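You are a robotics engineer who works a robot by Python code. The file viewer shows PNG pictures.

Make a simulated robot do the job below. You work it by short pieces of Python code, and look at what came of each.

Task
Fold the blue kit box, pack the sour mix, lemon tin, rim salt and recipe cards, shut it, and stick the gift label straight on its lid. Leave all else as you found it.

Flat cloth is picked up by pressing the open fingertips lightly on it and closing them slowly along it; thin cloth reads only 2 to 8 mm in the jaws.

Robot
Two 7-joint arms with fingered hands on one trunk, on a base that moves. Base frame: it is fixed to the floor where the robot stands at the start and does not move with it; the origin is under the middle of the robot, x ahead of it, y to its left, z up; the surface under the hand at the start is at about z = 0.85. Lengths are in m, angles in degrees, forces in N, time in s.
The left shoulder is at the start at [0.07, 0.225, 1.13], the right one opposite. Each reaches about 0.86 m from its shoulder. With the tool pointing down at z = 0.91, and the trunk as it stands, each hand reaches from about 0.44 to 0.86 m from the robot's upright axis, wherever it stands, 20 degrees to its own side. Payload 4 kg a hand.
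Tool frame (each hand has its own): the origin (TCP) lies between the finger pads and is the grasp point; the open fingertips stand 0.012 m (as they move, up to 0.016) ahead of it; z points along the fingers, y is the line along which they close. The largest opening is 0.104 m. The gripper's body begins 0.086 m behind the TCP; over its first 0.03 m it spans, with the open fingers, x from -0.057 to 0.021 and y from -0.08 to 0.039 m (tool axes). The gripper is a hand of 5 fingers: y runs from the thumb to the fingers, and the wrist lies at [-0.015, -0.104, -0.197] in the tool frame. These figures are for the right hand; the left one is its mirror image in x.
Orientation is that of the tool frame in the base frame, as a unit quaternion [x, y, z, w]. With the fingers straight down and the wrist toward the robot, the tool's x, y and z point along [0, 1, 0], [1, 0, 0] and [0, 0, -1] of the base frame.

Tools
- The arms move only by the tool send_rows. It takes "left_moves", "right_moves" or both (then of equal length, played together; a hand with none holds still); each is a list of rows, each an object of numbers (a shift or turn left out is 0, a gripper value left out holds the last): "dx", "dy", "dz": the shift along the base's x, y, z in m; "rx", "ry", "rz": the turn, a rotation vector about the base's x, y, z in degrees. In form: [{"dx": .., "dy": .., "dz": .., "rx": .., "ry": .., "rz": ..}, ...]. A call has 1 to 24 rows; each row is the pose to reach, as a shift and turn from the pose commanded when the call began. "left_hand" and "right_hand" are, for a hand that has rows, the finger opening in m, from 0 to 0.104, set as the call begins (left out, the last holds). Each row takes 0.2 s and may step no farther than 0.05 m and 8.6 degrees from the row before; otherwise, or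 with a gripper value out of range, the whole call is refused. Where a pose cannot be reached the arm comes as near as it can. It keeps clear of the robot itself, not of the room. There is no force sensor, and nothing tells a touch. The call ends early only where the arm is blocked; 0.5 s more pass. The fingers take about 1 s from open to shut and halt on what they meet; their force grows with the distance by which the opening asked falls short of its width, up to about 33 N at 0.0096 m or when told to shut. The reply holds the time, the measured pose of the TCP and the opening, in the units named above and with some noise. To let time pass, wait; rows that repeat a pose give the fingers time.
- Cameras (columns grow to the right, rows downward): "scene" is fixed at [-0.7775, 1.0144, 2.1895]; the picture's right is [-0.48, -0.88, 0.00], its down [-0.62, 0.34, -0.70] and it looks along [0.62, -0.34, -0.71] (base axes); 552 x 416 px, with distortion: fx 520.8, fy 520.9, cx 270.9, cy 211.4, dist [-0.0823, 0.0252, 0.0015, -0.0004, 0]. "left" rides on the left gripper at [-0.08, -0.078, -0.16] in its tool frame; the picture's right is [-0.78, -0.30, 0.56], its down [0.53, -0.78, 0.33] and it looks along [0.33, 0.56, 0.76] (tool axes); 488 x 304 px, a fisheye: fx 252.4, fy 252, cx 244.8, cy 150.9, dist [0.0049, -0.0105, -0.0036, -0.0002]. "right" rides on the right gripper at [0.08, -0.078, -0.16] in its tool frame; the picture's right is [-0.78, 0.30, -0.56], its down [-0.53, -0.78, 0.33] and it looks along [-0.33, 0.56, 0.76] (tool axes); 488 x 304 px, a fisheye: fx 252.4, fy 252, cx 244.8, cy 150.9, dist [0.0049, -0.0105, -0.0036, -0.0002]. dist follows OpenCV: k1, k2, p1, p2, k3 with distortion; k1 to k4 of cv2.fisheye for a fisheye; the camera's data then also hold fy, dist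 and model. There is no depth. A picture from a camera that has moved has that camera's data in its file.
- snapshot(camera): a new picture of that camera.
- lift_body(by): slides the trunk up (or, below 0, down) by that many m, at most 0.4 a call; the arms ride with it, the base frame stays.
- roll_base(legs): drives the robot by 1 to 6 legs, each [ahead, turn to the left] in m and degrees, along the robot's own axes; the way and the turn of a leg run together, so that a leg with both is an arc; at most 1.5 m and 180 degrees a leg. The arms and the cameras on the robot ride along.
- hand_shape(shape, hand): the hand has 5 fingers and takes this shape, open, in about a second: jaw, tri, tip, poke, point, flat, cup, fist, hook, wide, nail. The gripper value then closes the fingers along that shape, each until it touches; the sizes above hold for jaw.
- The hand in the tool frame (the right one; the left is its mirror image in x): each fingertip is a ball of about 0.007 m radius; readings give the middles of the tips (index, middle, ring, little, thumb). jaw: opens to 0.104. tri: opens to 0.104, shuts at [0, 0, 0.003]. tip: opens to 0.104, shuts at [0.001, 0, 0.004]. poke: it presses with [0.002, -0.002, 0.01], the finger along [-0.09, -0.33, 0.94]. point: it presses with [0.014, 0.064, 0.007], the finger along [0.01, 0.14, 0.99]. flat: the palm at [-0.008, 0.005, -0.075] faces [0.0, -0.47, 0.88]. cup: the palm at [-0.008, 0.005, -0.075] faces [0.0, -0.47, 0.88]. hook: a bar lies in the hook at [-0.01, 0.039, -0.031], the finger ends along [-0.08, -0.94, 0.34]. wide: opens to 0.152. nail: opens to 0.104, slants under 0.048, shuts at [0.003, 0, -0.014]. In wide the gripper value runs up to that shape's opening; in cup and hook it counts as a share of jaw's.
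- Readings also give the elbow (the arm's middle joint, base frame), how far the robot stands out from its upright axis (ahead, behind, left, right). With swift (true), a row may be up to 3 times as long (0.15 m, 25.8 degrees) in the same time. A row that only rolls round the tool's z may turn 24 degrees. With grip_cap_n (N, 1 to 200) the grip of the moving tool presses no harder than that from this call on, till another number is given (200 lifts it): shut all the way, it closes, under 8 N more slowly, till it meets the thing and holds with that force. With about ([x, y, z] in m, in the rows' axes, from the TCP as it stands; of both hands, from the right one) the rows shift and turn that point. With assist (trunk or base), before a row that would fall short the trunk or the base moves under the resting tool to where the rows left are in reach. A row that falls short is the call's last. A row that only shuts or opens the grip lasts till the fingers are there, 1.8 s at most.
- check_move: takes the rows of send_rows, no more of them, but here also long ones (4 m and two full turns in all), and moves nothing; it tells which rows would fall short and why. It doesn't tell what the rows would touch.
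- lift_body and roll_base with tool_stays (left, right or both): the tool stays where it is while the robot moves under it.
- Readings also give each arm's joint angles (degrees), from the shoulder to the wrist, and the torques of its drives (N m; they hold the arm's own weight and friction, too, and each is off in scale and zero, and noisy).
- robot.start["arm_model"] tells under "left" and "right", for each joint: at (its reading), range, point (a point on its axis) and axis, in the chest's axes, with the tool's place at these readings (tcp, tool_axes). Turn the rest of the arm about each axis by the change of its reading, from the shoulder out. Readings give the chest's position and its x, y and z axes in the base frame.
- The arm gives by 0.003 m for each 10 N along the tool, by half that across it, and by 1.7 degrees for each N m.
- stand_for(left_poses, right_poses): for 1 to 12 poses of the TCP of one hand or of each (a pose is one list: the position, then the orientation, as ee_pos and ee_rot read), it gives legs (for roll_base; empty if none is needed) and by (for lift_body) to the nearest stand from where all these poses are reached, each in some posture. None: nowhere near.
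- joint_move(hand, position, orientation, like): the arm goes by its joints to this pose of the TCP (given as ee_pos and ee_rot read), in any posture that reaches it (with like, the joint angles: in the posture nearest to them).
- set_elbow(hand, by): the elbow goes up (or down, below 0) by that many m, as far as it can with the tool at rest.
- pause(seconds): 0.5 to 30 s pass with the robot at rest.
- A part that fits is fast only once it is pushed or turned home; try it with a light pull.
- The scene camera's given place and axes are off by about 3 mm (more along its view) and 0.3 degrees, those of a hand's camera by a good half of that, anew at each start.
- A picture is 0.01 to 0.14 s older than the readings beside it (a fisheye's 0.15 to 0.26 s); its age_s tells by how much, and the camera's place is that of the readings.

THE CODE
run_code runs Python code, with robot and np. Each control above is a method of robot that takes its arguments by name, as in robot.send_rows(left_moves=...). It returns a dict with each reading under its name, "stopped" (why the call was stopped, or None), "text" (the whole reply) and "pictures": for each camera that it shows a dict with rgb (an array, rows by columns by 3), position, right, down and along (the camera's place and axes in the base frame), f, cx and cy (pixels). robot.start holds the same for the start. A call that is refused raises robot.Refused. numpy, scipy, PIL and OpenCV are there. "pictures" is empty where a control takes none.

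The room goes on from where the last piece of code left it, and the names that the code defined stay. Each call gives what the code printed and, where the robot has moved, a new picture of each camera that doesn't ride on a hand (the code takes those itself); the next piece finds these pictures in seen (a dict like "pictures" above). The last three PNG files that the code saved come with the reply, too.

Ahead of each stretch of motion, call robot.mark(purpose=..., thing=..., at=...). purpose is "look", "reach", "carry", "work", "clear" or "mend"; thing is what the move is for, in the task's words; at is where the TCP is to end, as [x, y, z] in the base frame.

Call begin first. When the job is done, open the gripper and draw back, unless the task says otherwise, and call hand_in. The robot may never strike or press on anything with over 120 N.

Request:
begin()

```text
The code runs in /workdir/runs/start0.
time_s: 0.0
left_ee_pos: [0.3782, 0.4718, 1.0164]
left_ee_rot: [0.707, 0.707, 0.0, 0.0]
left_width: 0.1035
left_shape: jaw
left_fingertips: [[-0.0058, 0.0575, 0.0032], [0.0106, 0.0591, 0.0042], [0.0278, 0.0607, 0.0003], [0.0434, 0.0568, -0.0195], [0.0007, -0.0594, 0.002]]
left_joint angles: [-5.1, 61.0, 47.7, 122.6, 72.9, -102.6, 10.0]
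left_joint torques: [4.99, 12.37, 3.94, 1.92, -0.2, 0.58, 0.03]
left_elbow: [0.074, 0.5219, 0.9823]
right_ee_pos: [0.6172, 0.0154, 1.0527]
right_ee_rot: [0.707, 0.707, 0.0, 0.0]
right_width: 0.1036
right_shape: jaw
right_fingertips: [[0.0059, 0.058, 0.0028], [-0.0104, 0.059, 0.004], [-0.0288, 0.0594, -0.0002], [-0.0429, 0.0574, -0.0185], [0.0003, -0.0591, 0.0019]]
right_joint angles: [93.8, 11.6, -73.7, 81.6, -123.3, 92.9, -115.6]
right_joint torques: [19.12, 0.79, 7.86, -0.26, -0.58, -0.57, 0.07]
right_elbow: [0.3947, -0.2688, 1.1599]
trunk travel left (down, up): [-0.625, 0.315]
robot x, y, heading: [0.0024, -0.001, 0.2]
stands out: [0.693, 0.27, 0.589, 0.344]
chest position: [0.0007, 0.0001, 1.1292]
chest axes: [[1.0, 0.0, -0.0002], [0.0, 1.0, -0.0002], [0.0002, 0.0002, 1.0]]
at 0 s; pictures: scene
```

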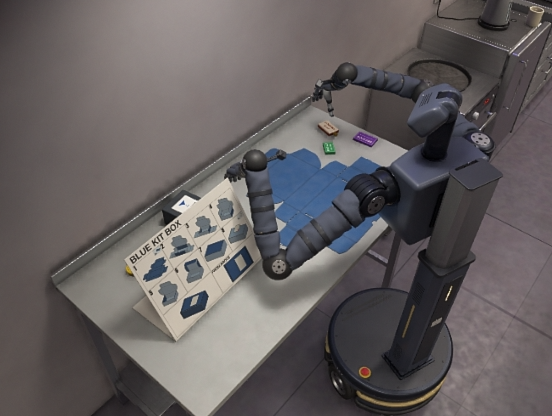

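```python
from PIL import Image
import cv2, json
print(robot.start.keys())
def save(p,name,s=2):
    im=Image.fromarray(p['rgb']); im=im.resize((im.width*s,im.height*s),Image.LANCZOS); im.save(name)
P={}
for c in ['scene','left','right']:
    r=robot.snapshot(camera=c)
    p=r['pictures'][c]; P[c]=p
    print({k:v for k,v in p.items() if k!='rgb'})
    save(p,c+'.png',3)
print(robot.start['arm_model'])
```

```text
dict_keys(['stopped', 'text', 'time_s', 'left_ee_pos', 'left_ee_rot', 'left_width', 'left_shape', 'left_fingertips', 'left_joint angles', 'left_joint torques', 'left_elbow', 'right_ee_pos', 'right_ee_rot', 'right_width', 'right_shape', 'right_fingertips', 'right_joint angles', 'right_joint torques', 'right_elbow', 'trunk travel left (down, up)', 'robot x, y, heading', 'stands out', 'chest position', 'chest axes', 'pictures', 'arm_model'])
{'position': array([-0.7775,  1.0144,  2.1895]), 'right': array([-0.4803, -0.8771,  0.    ]), 'down': array([-0.6222,  0.3407, -0.7048]), 'along': array([ 0.6182, -0.3385, -0.7094]), 'f': 520.8, 'cx': 270.9, 'cy': 211.4, 'fy': 520.9, 'dist': array([-0.0823,  0.0252,  0.0015, -0.0004,  0.    ]), 'model': 'radial', 'age_s': 0.057}
{'position': array([0.3019, 0.3926, 1.1763]), 'right': array([-0.2959, -0.7767, -0.5559]), 'down': array([-0.7774,  0.534 , -0.3323]), 'along': array([ 0.555 ,  0.3339, -0.7619]), 'f': 252.4, 'cx': 244.8, 'cy': 150.9, 'fy': 252.0, 'dist': array([ 0.0049, -0.0105, -0.0036, -0.0002]), 'model': 'fisheye', 'age_s': 0.16}
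{'position': array([0.5386, 0.0963, 1.2131]), 'right': array([ 0.2962, -0.7763,  0.5565]), 'down': array([-0.7771, -0.5346, -0.3323]), 'along': array([ 0.5554, -0.334 , -0.7615]), 'f': 252.4, 'cx': 244.8, 'cy': 150.9, 'fy': 252.0, 'dist': array([ 0.0049, -0.0105, -0.0036, -0.0002]), 'model': 'fisheye', 'age_s': 0.235}
{'left': {'at': [-5.11, 60.98, 47.74, 122.6, 72.87, -102.62, 9.95], 'range': [[-66.0, 170.0], [-23.0, 147.0], [-147.0, 147.0], [2.0, 144.0], [-164.0, 164.0], [-115.0, 115.0], [-172.0, 172.0]], 'point': [[0.0698, 0.1548, 0.0001], [0.0698, 0.2248, 0.0001], [0.0656, 0.3114, -0.0477], [0.0701, 0.5205, -0.1476], [0.1403, 0.5224, -0.0747], [0.2744, 0.4868, 0.084], [0.3075, 0.4868, 0.0401]], 'axis': [[0.0, -1.0, -0.0002], [0.996, 0.0, -0.0889], [0.0431, -0.8745, 0.4831], [0.6849, -0.3262, -0.6516], [-0.636, 0.1688, -0.753], [-0.138, -0.9849, -0.1042], [-0.6019, -0.0001, 0.7986]], 'slides': [False, False, False, False, False, False, False], 'tcp': [0.3789, 0.4719, -0.1132], 'tool_axes': [[0.0, 1.0, 0.0002], [1.0, 0.0, 0.0001], [0.0001, 0.0002, -1.0]]}, 'right': {'at': [93.84, 11.57, -73.68, 81.61, -123.35, 92.88, -115.58], 'range': [[-66.0, 170.0], [-23.0, 147.0], [-147.0, 147.0], [2.0, 144.0], [-164.0, 164.0], [-115.0, 115.0], [-172.0, 172.0]], 'point': [[0.0698, -0.1552, 0.0], [0.0698, -0.2252, 0.0], [0.1666, -0.2451, 0.0065], [0.3958, -0.2726, 0.0276], [0.4458, -0.19, 0.0578], [0.512, -0.0001, 0.121], [0.5451, -0.0001, 0.0771]], 'axis': [[0.0, -1.0, -0.0002], [0.0671, 0.0002, -0.9977], [0.9775, -0.2006, 0.0657], [-0.1207, -0.2755, 0.9537], [0.314, 0.9008, 0.2999], [-0.7203, 0.4318, -0.5428], [0.6019, 0.0002, -0.7986]], 'slides': [False, False, False, False, False, False, False], 'tcp': [0.6165, 0.015, -0.0762], 'tool_axes': [[0.0, 1.0, 0.0002], [1.0, 0.0, 0.0001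], [0.0001, 0.0002, -1.0]]}}
at 0 s; pictures: scene.png, left.png, right.png
```

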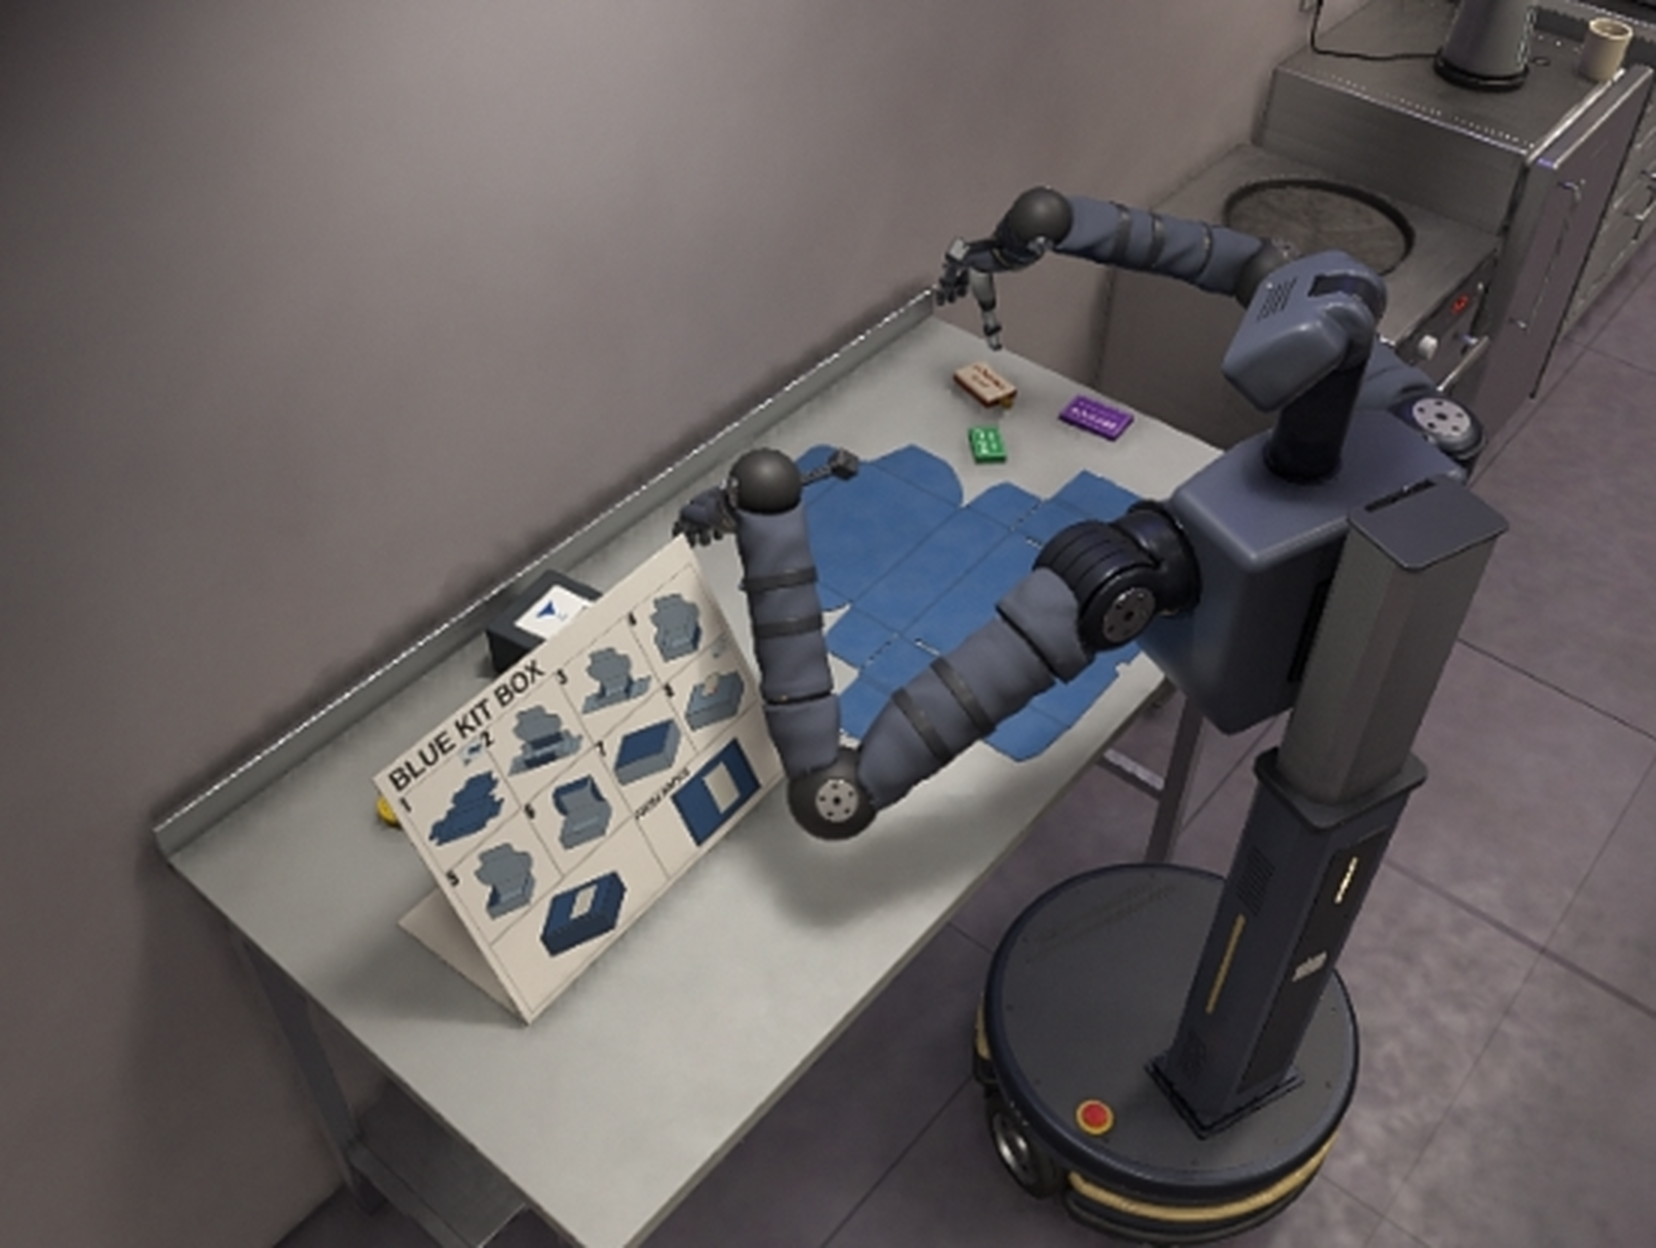

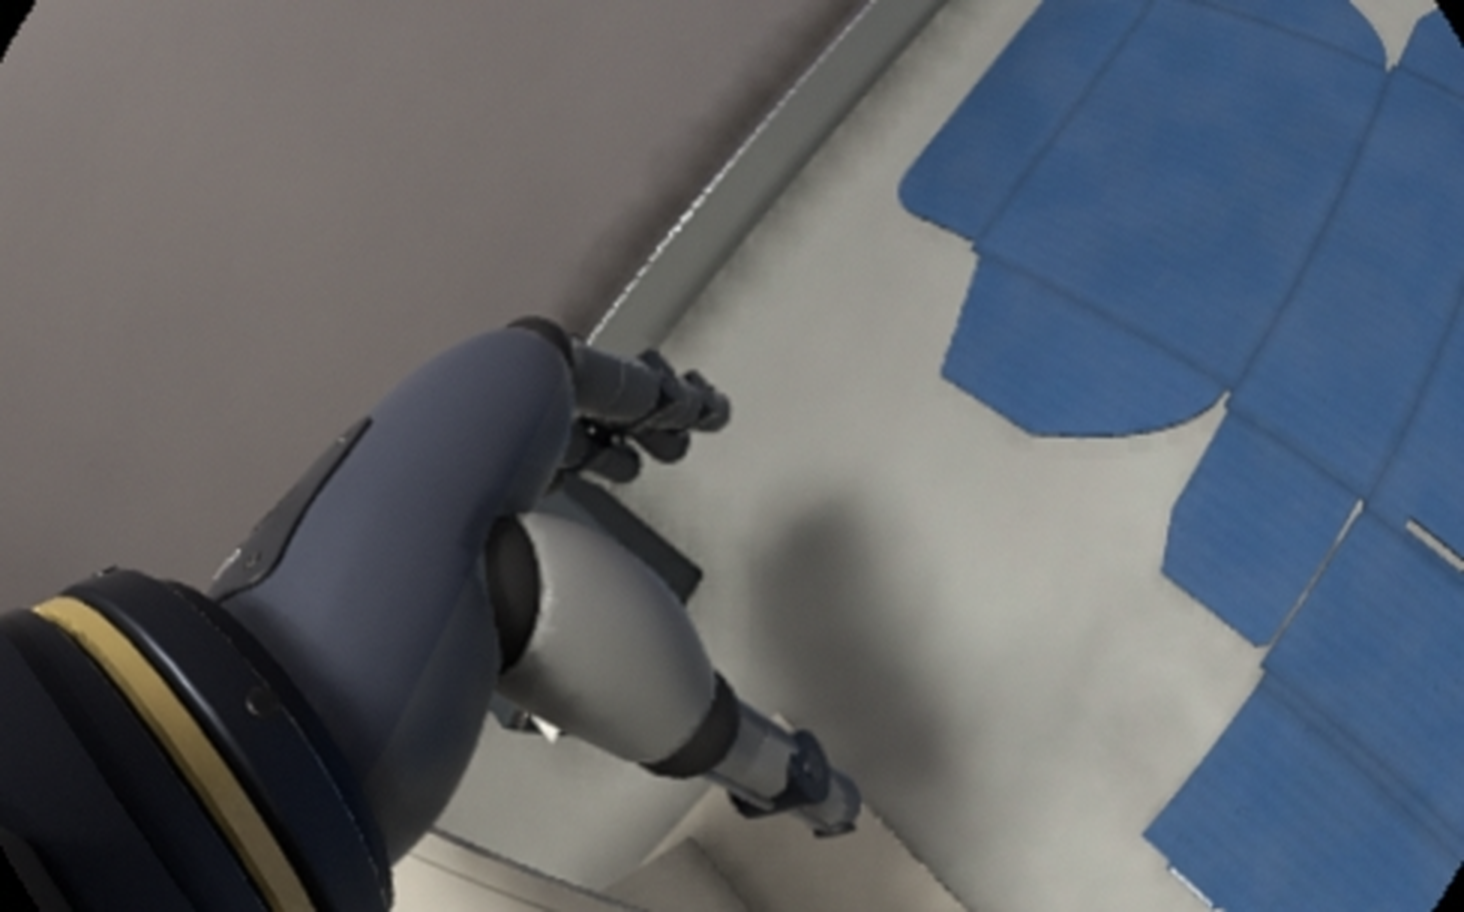

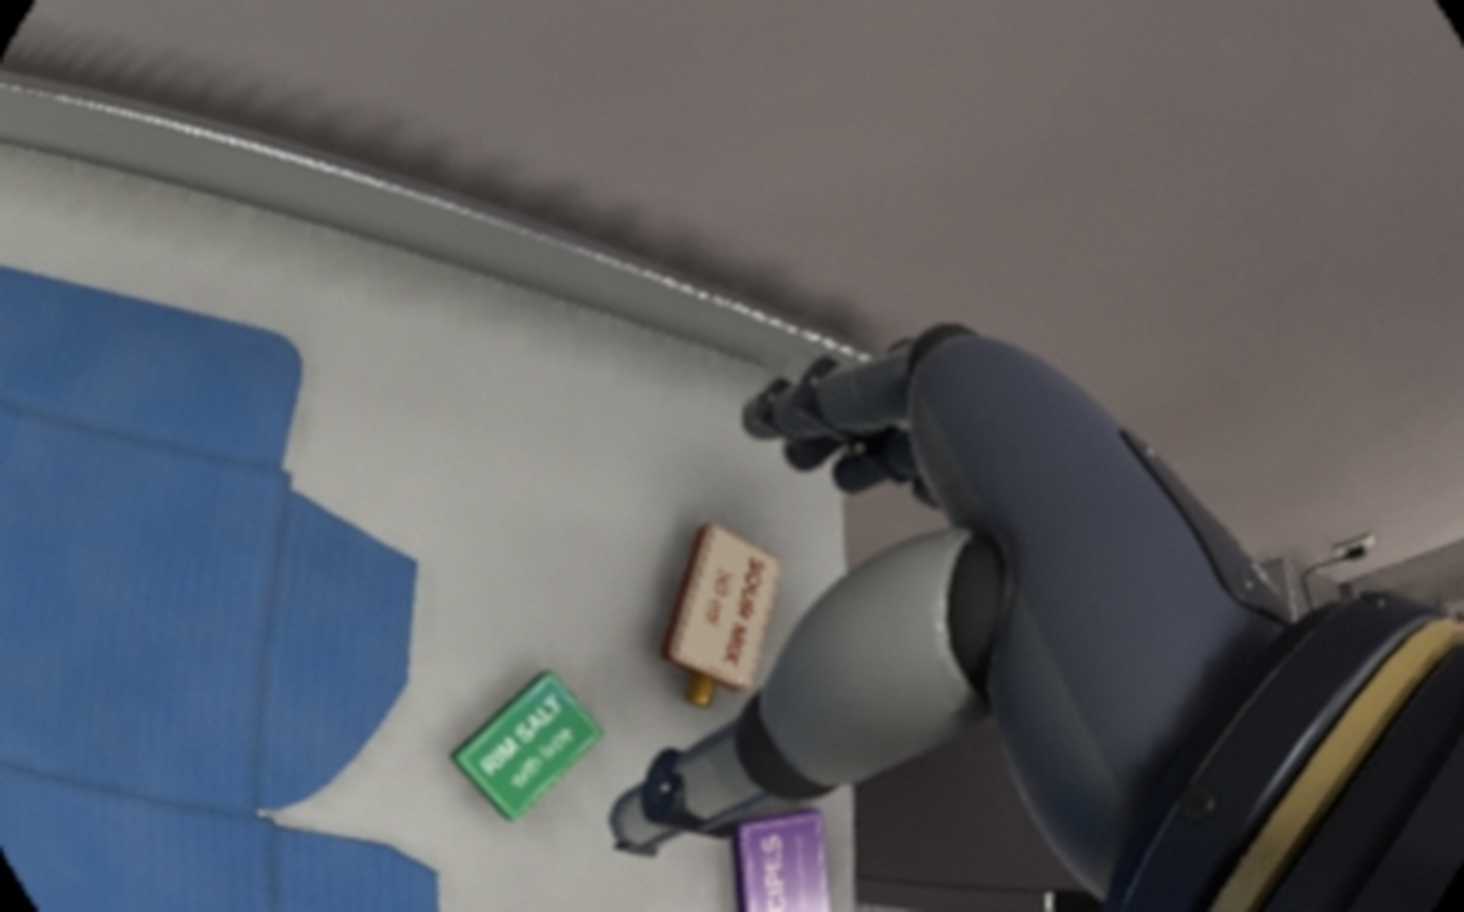

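```python
def proj(p,X):
    X=np.atleast_2d(np.asarray(X,float))-p['position']
    x=X@p['right'];y=X@p['down'];z=X@p['along']
    d=p['dist']
    if p['model']=='fisheye':
        r=np.hypot(x,y);th=np.arctan2(r,z)
        td=th*(1+d[0]*th**2+d[1]*th**4+d[2]*th**6+d[3]*th**8)
        s=td/np.maximum(r,1e-9)
        u=x*s;v=y*s
        u=np.where(th>1.45,1e3,u)
    else:
        a=x/z;b=y/z;r2=a*a+b*b
        k=1+d[0]*r2+d[1]*r2**2+d[4]*r2**3
        u=a*k+2*d[2]*a*b+d[3]*(r2+2*a*a); v=b*k+d[2]*(r2+2*b*b)+2*d[3]*a*b
    return np.stack([u*p['f']+p['cx'],v*p['fy']+p['cy']],-1)
def ray(p,uv):
    uv=np.atleast_2d(np.asarray(uv,float))
    K=np.array([[p['f'],0,p['cx']],[0,p['fy'],p['cy']],[0,0,1]])
    if p['model']=='fisheye':
        n=cv2.fisheye.undistortPoints(uv.reshape(-1,1,2),K,np.array(p['dist'],float)).reshape(-1,2)
    else:
        n=cv2.undistortPoints(uv.reshape(-1,1,2),K,np.array(p['dist'],float)).reshape(-1,2)
    D=n[:,:1]*p['right']+n[:,1:]*p['down']+p['along']
    return D/np.linalg.norm(D,axis=1,keepdims=True)
def onz(p,uv,z=0.85):
    D=ray(p,uv); t=(z-p['position'][2])/D[:,2]
    return p['position']+D*t[:,None]
def tri(obs):
    A=np.zeros((3,3));b=np.zeros(3)
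    for p,uv in obs:
        d=ray(p,uv)[0];M=np.eye(3)-np.outer(d,d);A+=M;b+=M@p['position']
    X=np.linalg.solve(A,b)
    return X,[np.round(proj(p,X)[0]-np.array(uv),1) for p,uv in obs]
def avg(c,n=8):
    ps=[robot.snapshot(camera=c)['pictures'][c] for i in range(n)]
    p=dict(ps[-1]); p['rgb']=np.mean([q['rgb'].astype(float) for q in ps],0).round().astype(np.uint8)
    for k in ['position','right','down','along']: p[k]=np.mean([q[k] for q in ps],0)
    return p
def ortho(p,x0,x1,y0,y1,z=0.85,res=0.001,grid=0.05,name=None):
    xs=np.arange(x1,x0,-res);ys=np.arange(y1,y0,-res)
    X,Y=np.meshgrid(xs,ys,indexing='ij')
    uv=proj(p,np.stack([X.ravel(),Y.ravel(),np.full(X.size,z)],1)).reshape(*X.shape,2).astype(np.float32)
    im=cv2.remap(p['rgb'],uv[...,0],uv[...,1],cv2.INTER_CUBIC)
    im=np.ascontiguousarray(im)
    if grid:
        ov=im.copy()
        for x in np.arange(np.ceil(x0/grid)*grid,x1,grid):
            r=int(round((x1-x)/res));cv2.line(ov,(0,r),(im.shape[1],r),(255,255,0),1);cv2.putText(im,'%.2f'%x,(2,r-2),0,0.4,(255,0,0),1);cv2.putText(ov,'%.2f'%x,(2,r-2),0,0.4,(255,0,0),1)
        for y in np.arange(np.ceil(y0/grid)*grid,y1,grid):
            c=int(round((y1-y)/res));cv2.line(ov,(c,0),(c,im.shape[0]),(255,255,0),1);cv2.putText(im,'%.2f'%y,(c+2,12),0,0.4,(255,0,0),1);cv2.putText(ov,'%.2f'%y,(c+2,12),0,0.4,(255,0,0),1)
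        im=cv2.addWeighted(im,0.7,ov,0.3,0)
    if name: Image.fromarray(im).save(name)
    return im
def crop(p,x0,y0,x1,y1,s,name):
    im=Image.fromarray(p['rgb'][y0:y1,x0:x1]); im.resize((im.width*s,im.height*s),Image.BICUBIC).save(name)
S0=avg('scene',16);L0=avg('left',8);R0=avg('right',8)
src=np.float32([[374,779],[683,536],[830,765],[528,1022]])/3
H=cv2.getPerspectiveTransform(src,np.float32([[50,50],[1350,50],[1350,1050],[50,1050]]))
Image.fromarray(cv2.warpPerspective(S0['rgb'],H,(1400,1100),flags=cv2.INTER_LANCZOS4)).save('board.png')
ortho(S0,0.15,0.95,-0.5,1.0,name='o.png')
crop(S0,115,170,275,350,8,'c.png')
```

```text
at 0 s; pictures: board.png, o.png, c.png
```

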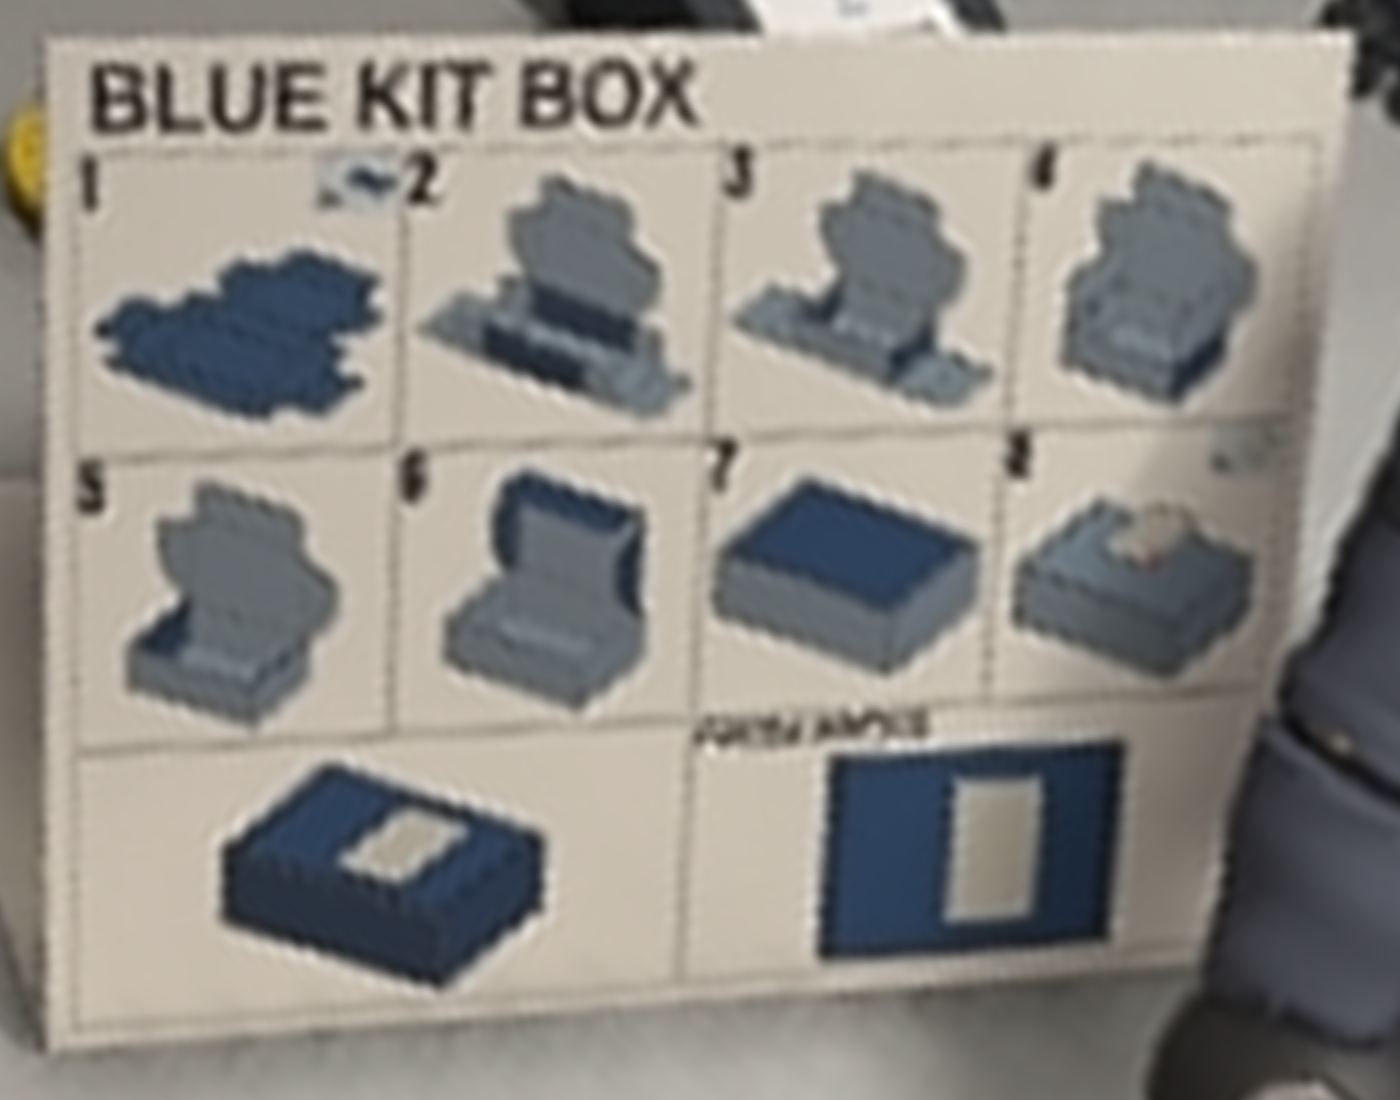

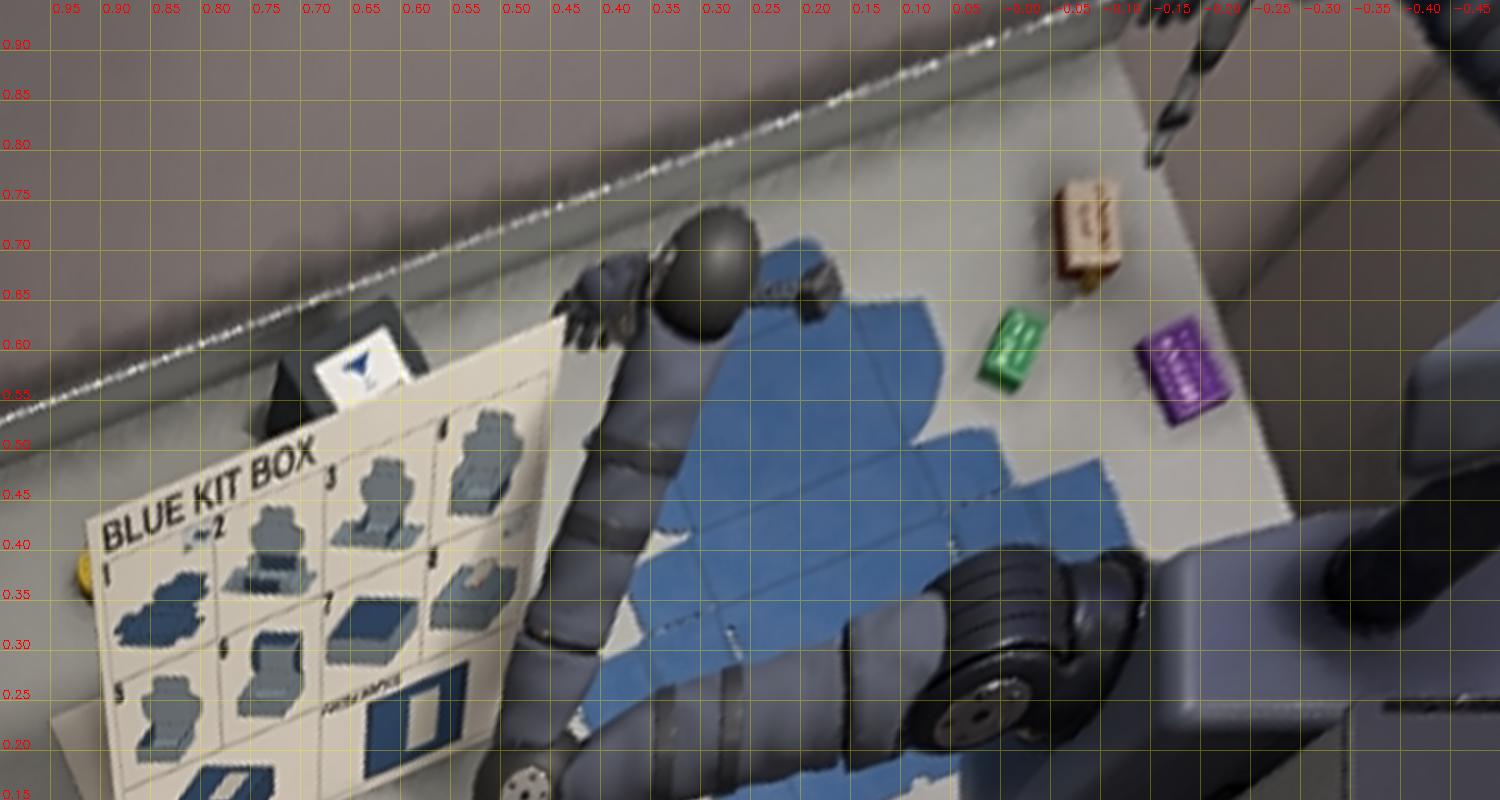

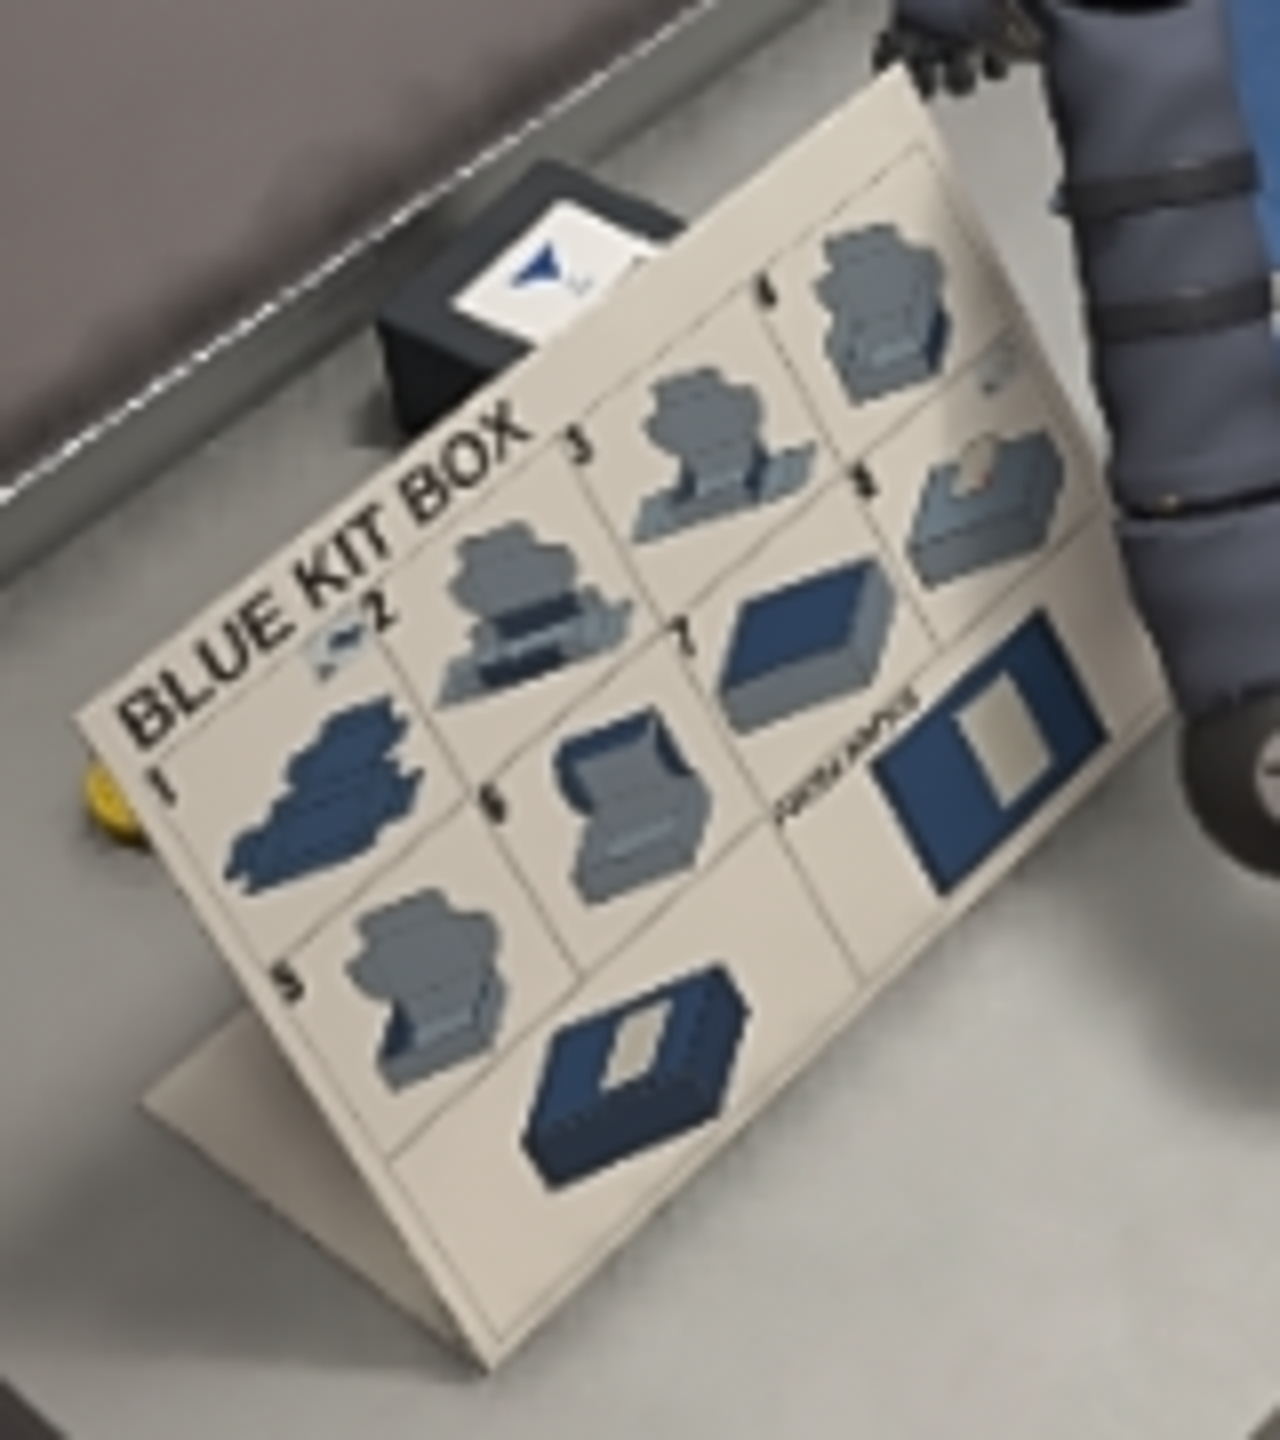

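```python
ortho(S0,-0.2,0.8,-0.3,0.7,name='o.png',res=0.0008)
ortho(L0,0.1,0.85,-0.2,0.8,name='ol.png',res=0.0008)
ortho(R0,0.3,0.95,-0.3,0.5,name='or.png',res=0.0007)
```

```text
at 0 s; pictures: o.png, ol.png, or.png
```

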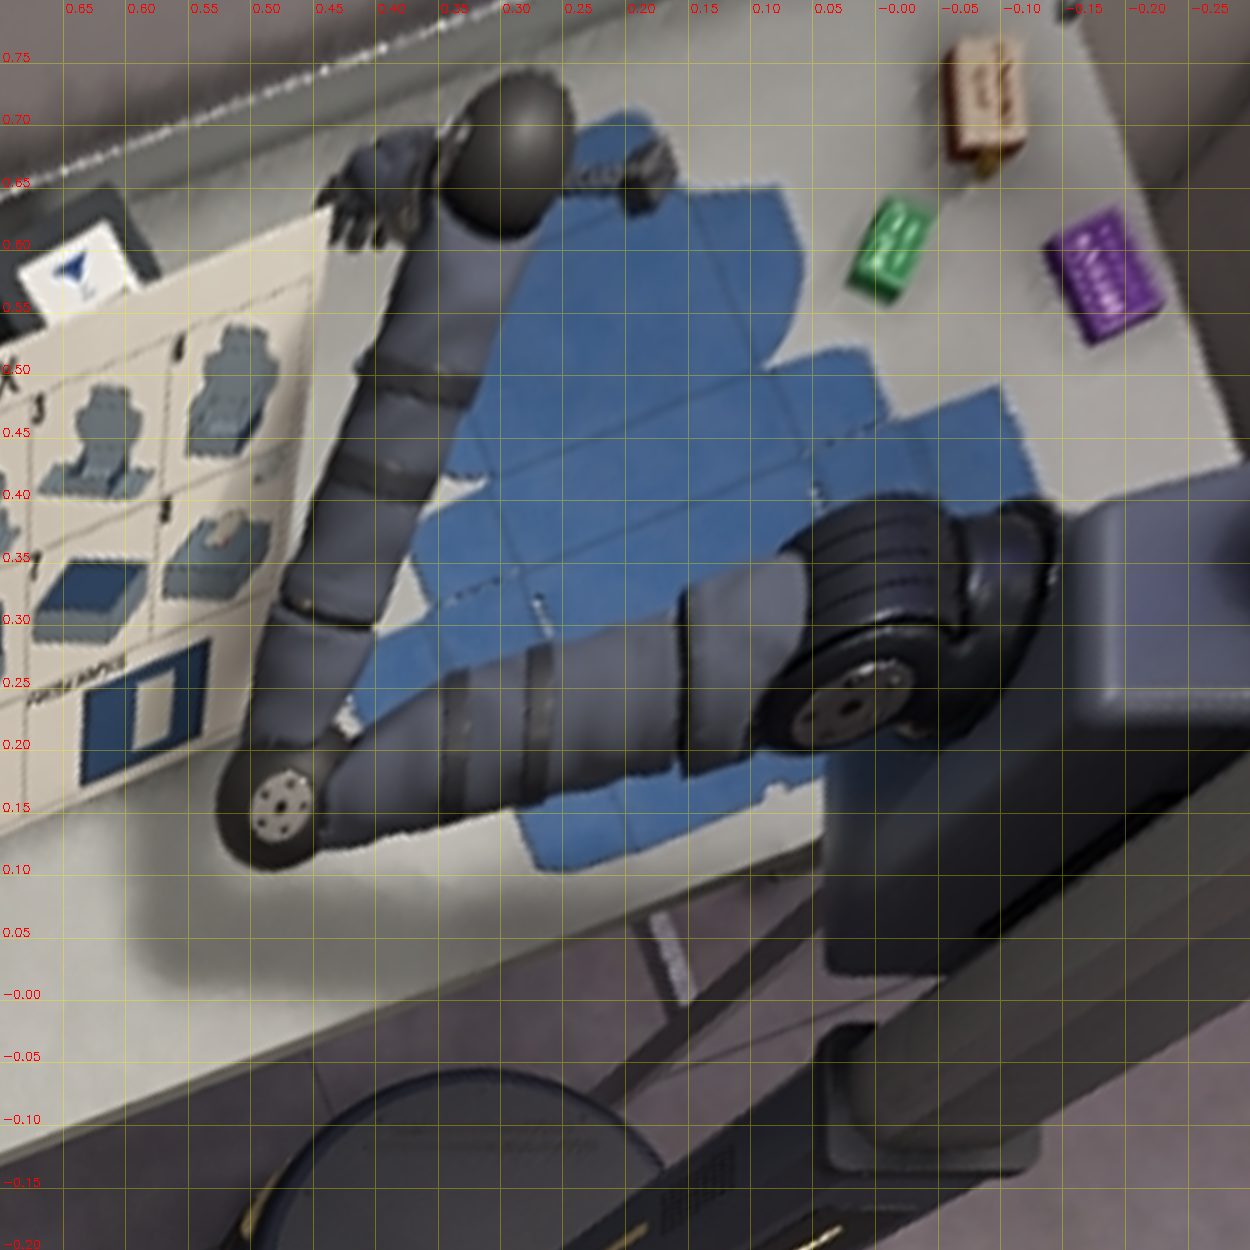

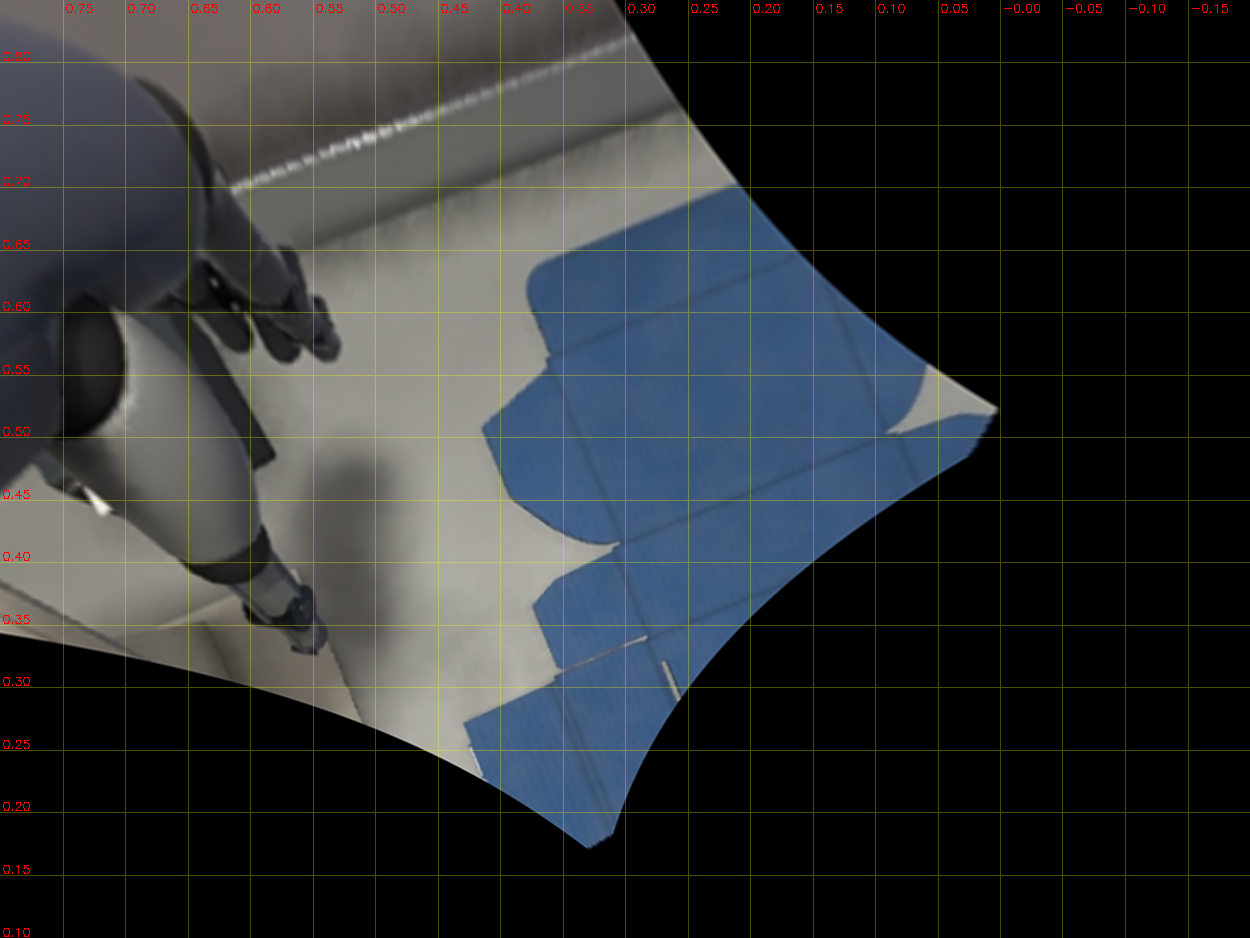

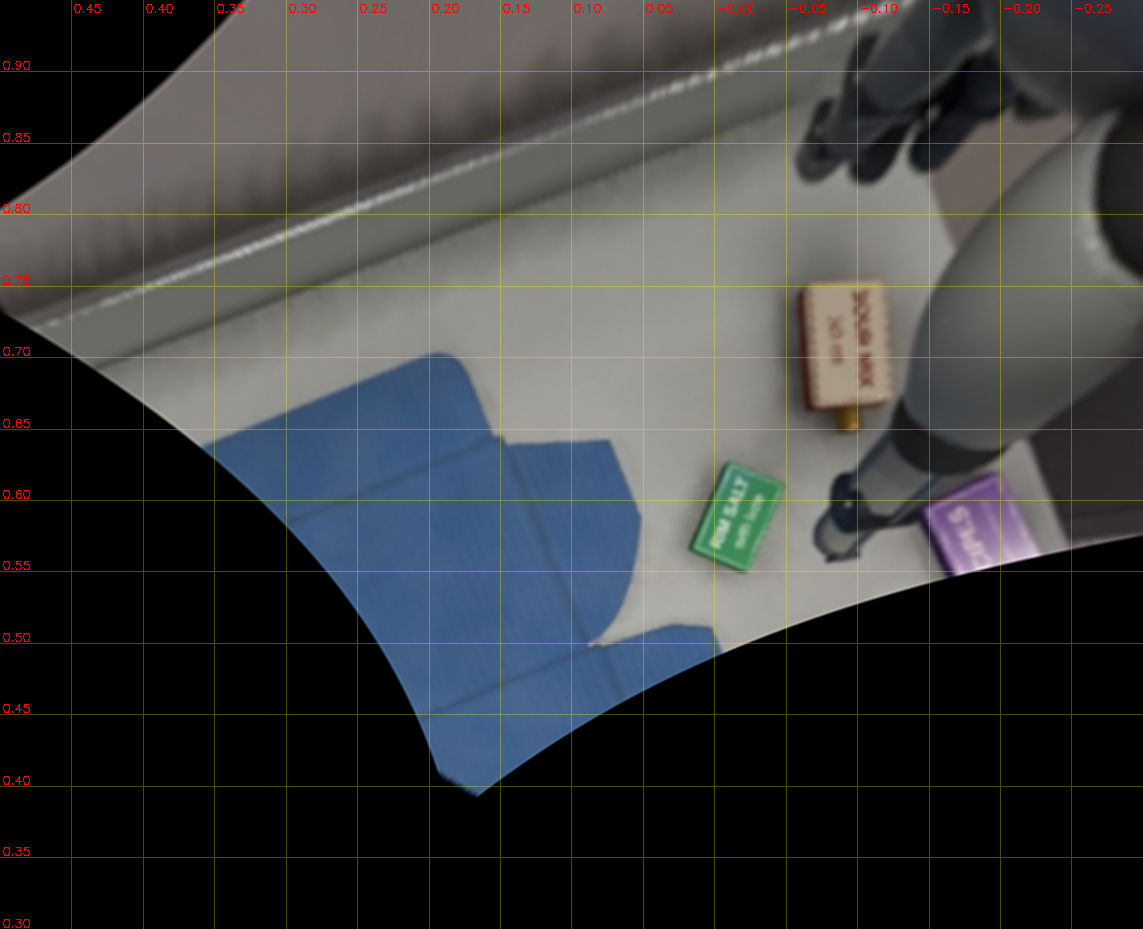

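```python
def zoom(p,x0,y0,x1,y1,s,name,step=10):
    im=cv2.resize(p['rgb'][y0:y1,x0:x1],None,fx=s,fy=s,interpolation=cv2.INTER_CUBIC)
    im=np.ascontiguousarray(im)
    for x in range((x0//step+1)*step,x1,step):
        c=int((x-x0+0.5)*s);cv2.line(im,(c,0),(c,8),(255,255,0),1);cv2.putText(im,str(x),(c-12,20),0,0.4,(255,255,0),1)
        for y in range((y0//step+1)*step,y1,step):
            r=int((y-y0+0.5)*s);cv2.circle(im,(c,r),1,(255,0,0),-1)
    for y in range((y0//step+1)*step,y1,step):
        r=int((y-y0+0.5)*s);cv2.line(im,(0,r),(8,r),(255,255,0),1);cv2.putText(im,str(y),(10,r+4),0,0.4,(255,255,0),1)
    Image.fromarray(im).save(name)
zoom(S0,255,110,405,265,8,'a.png')
zoom(L0,130,200,340,304,7,'b.png')
zoom(S0,140,170,260,240,11,'c.png')
```

```text
at 0 s; pictures: a.png, b.png, c.png
```

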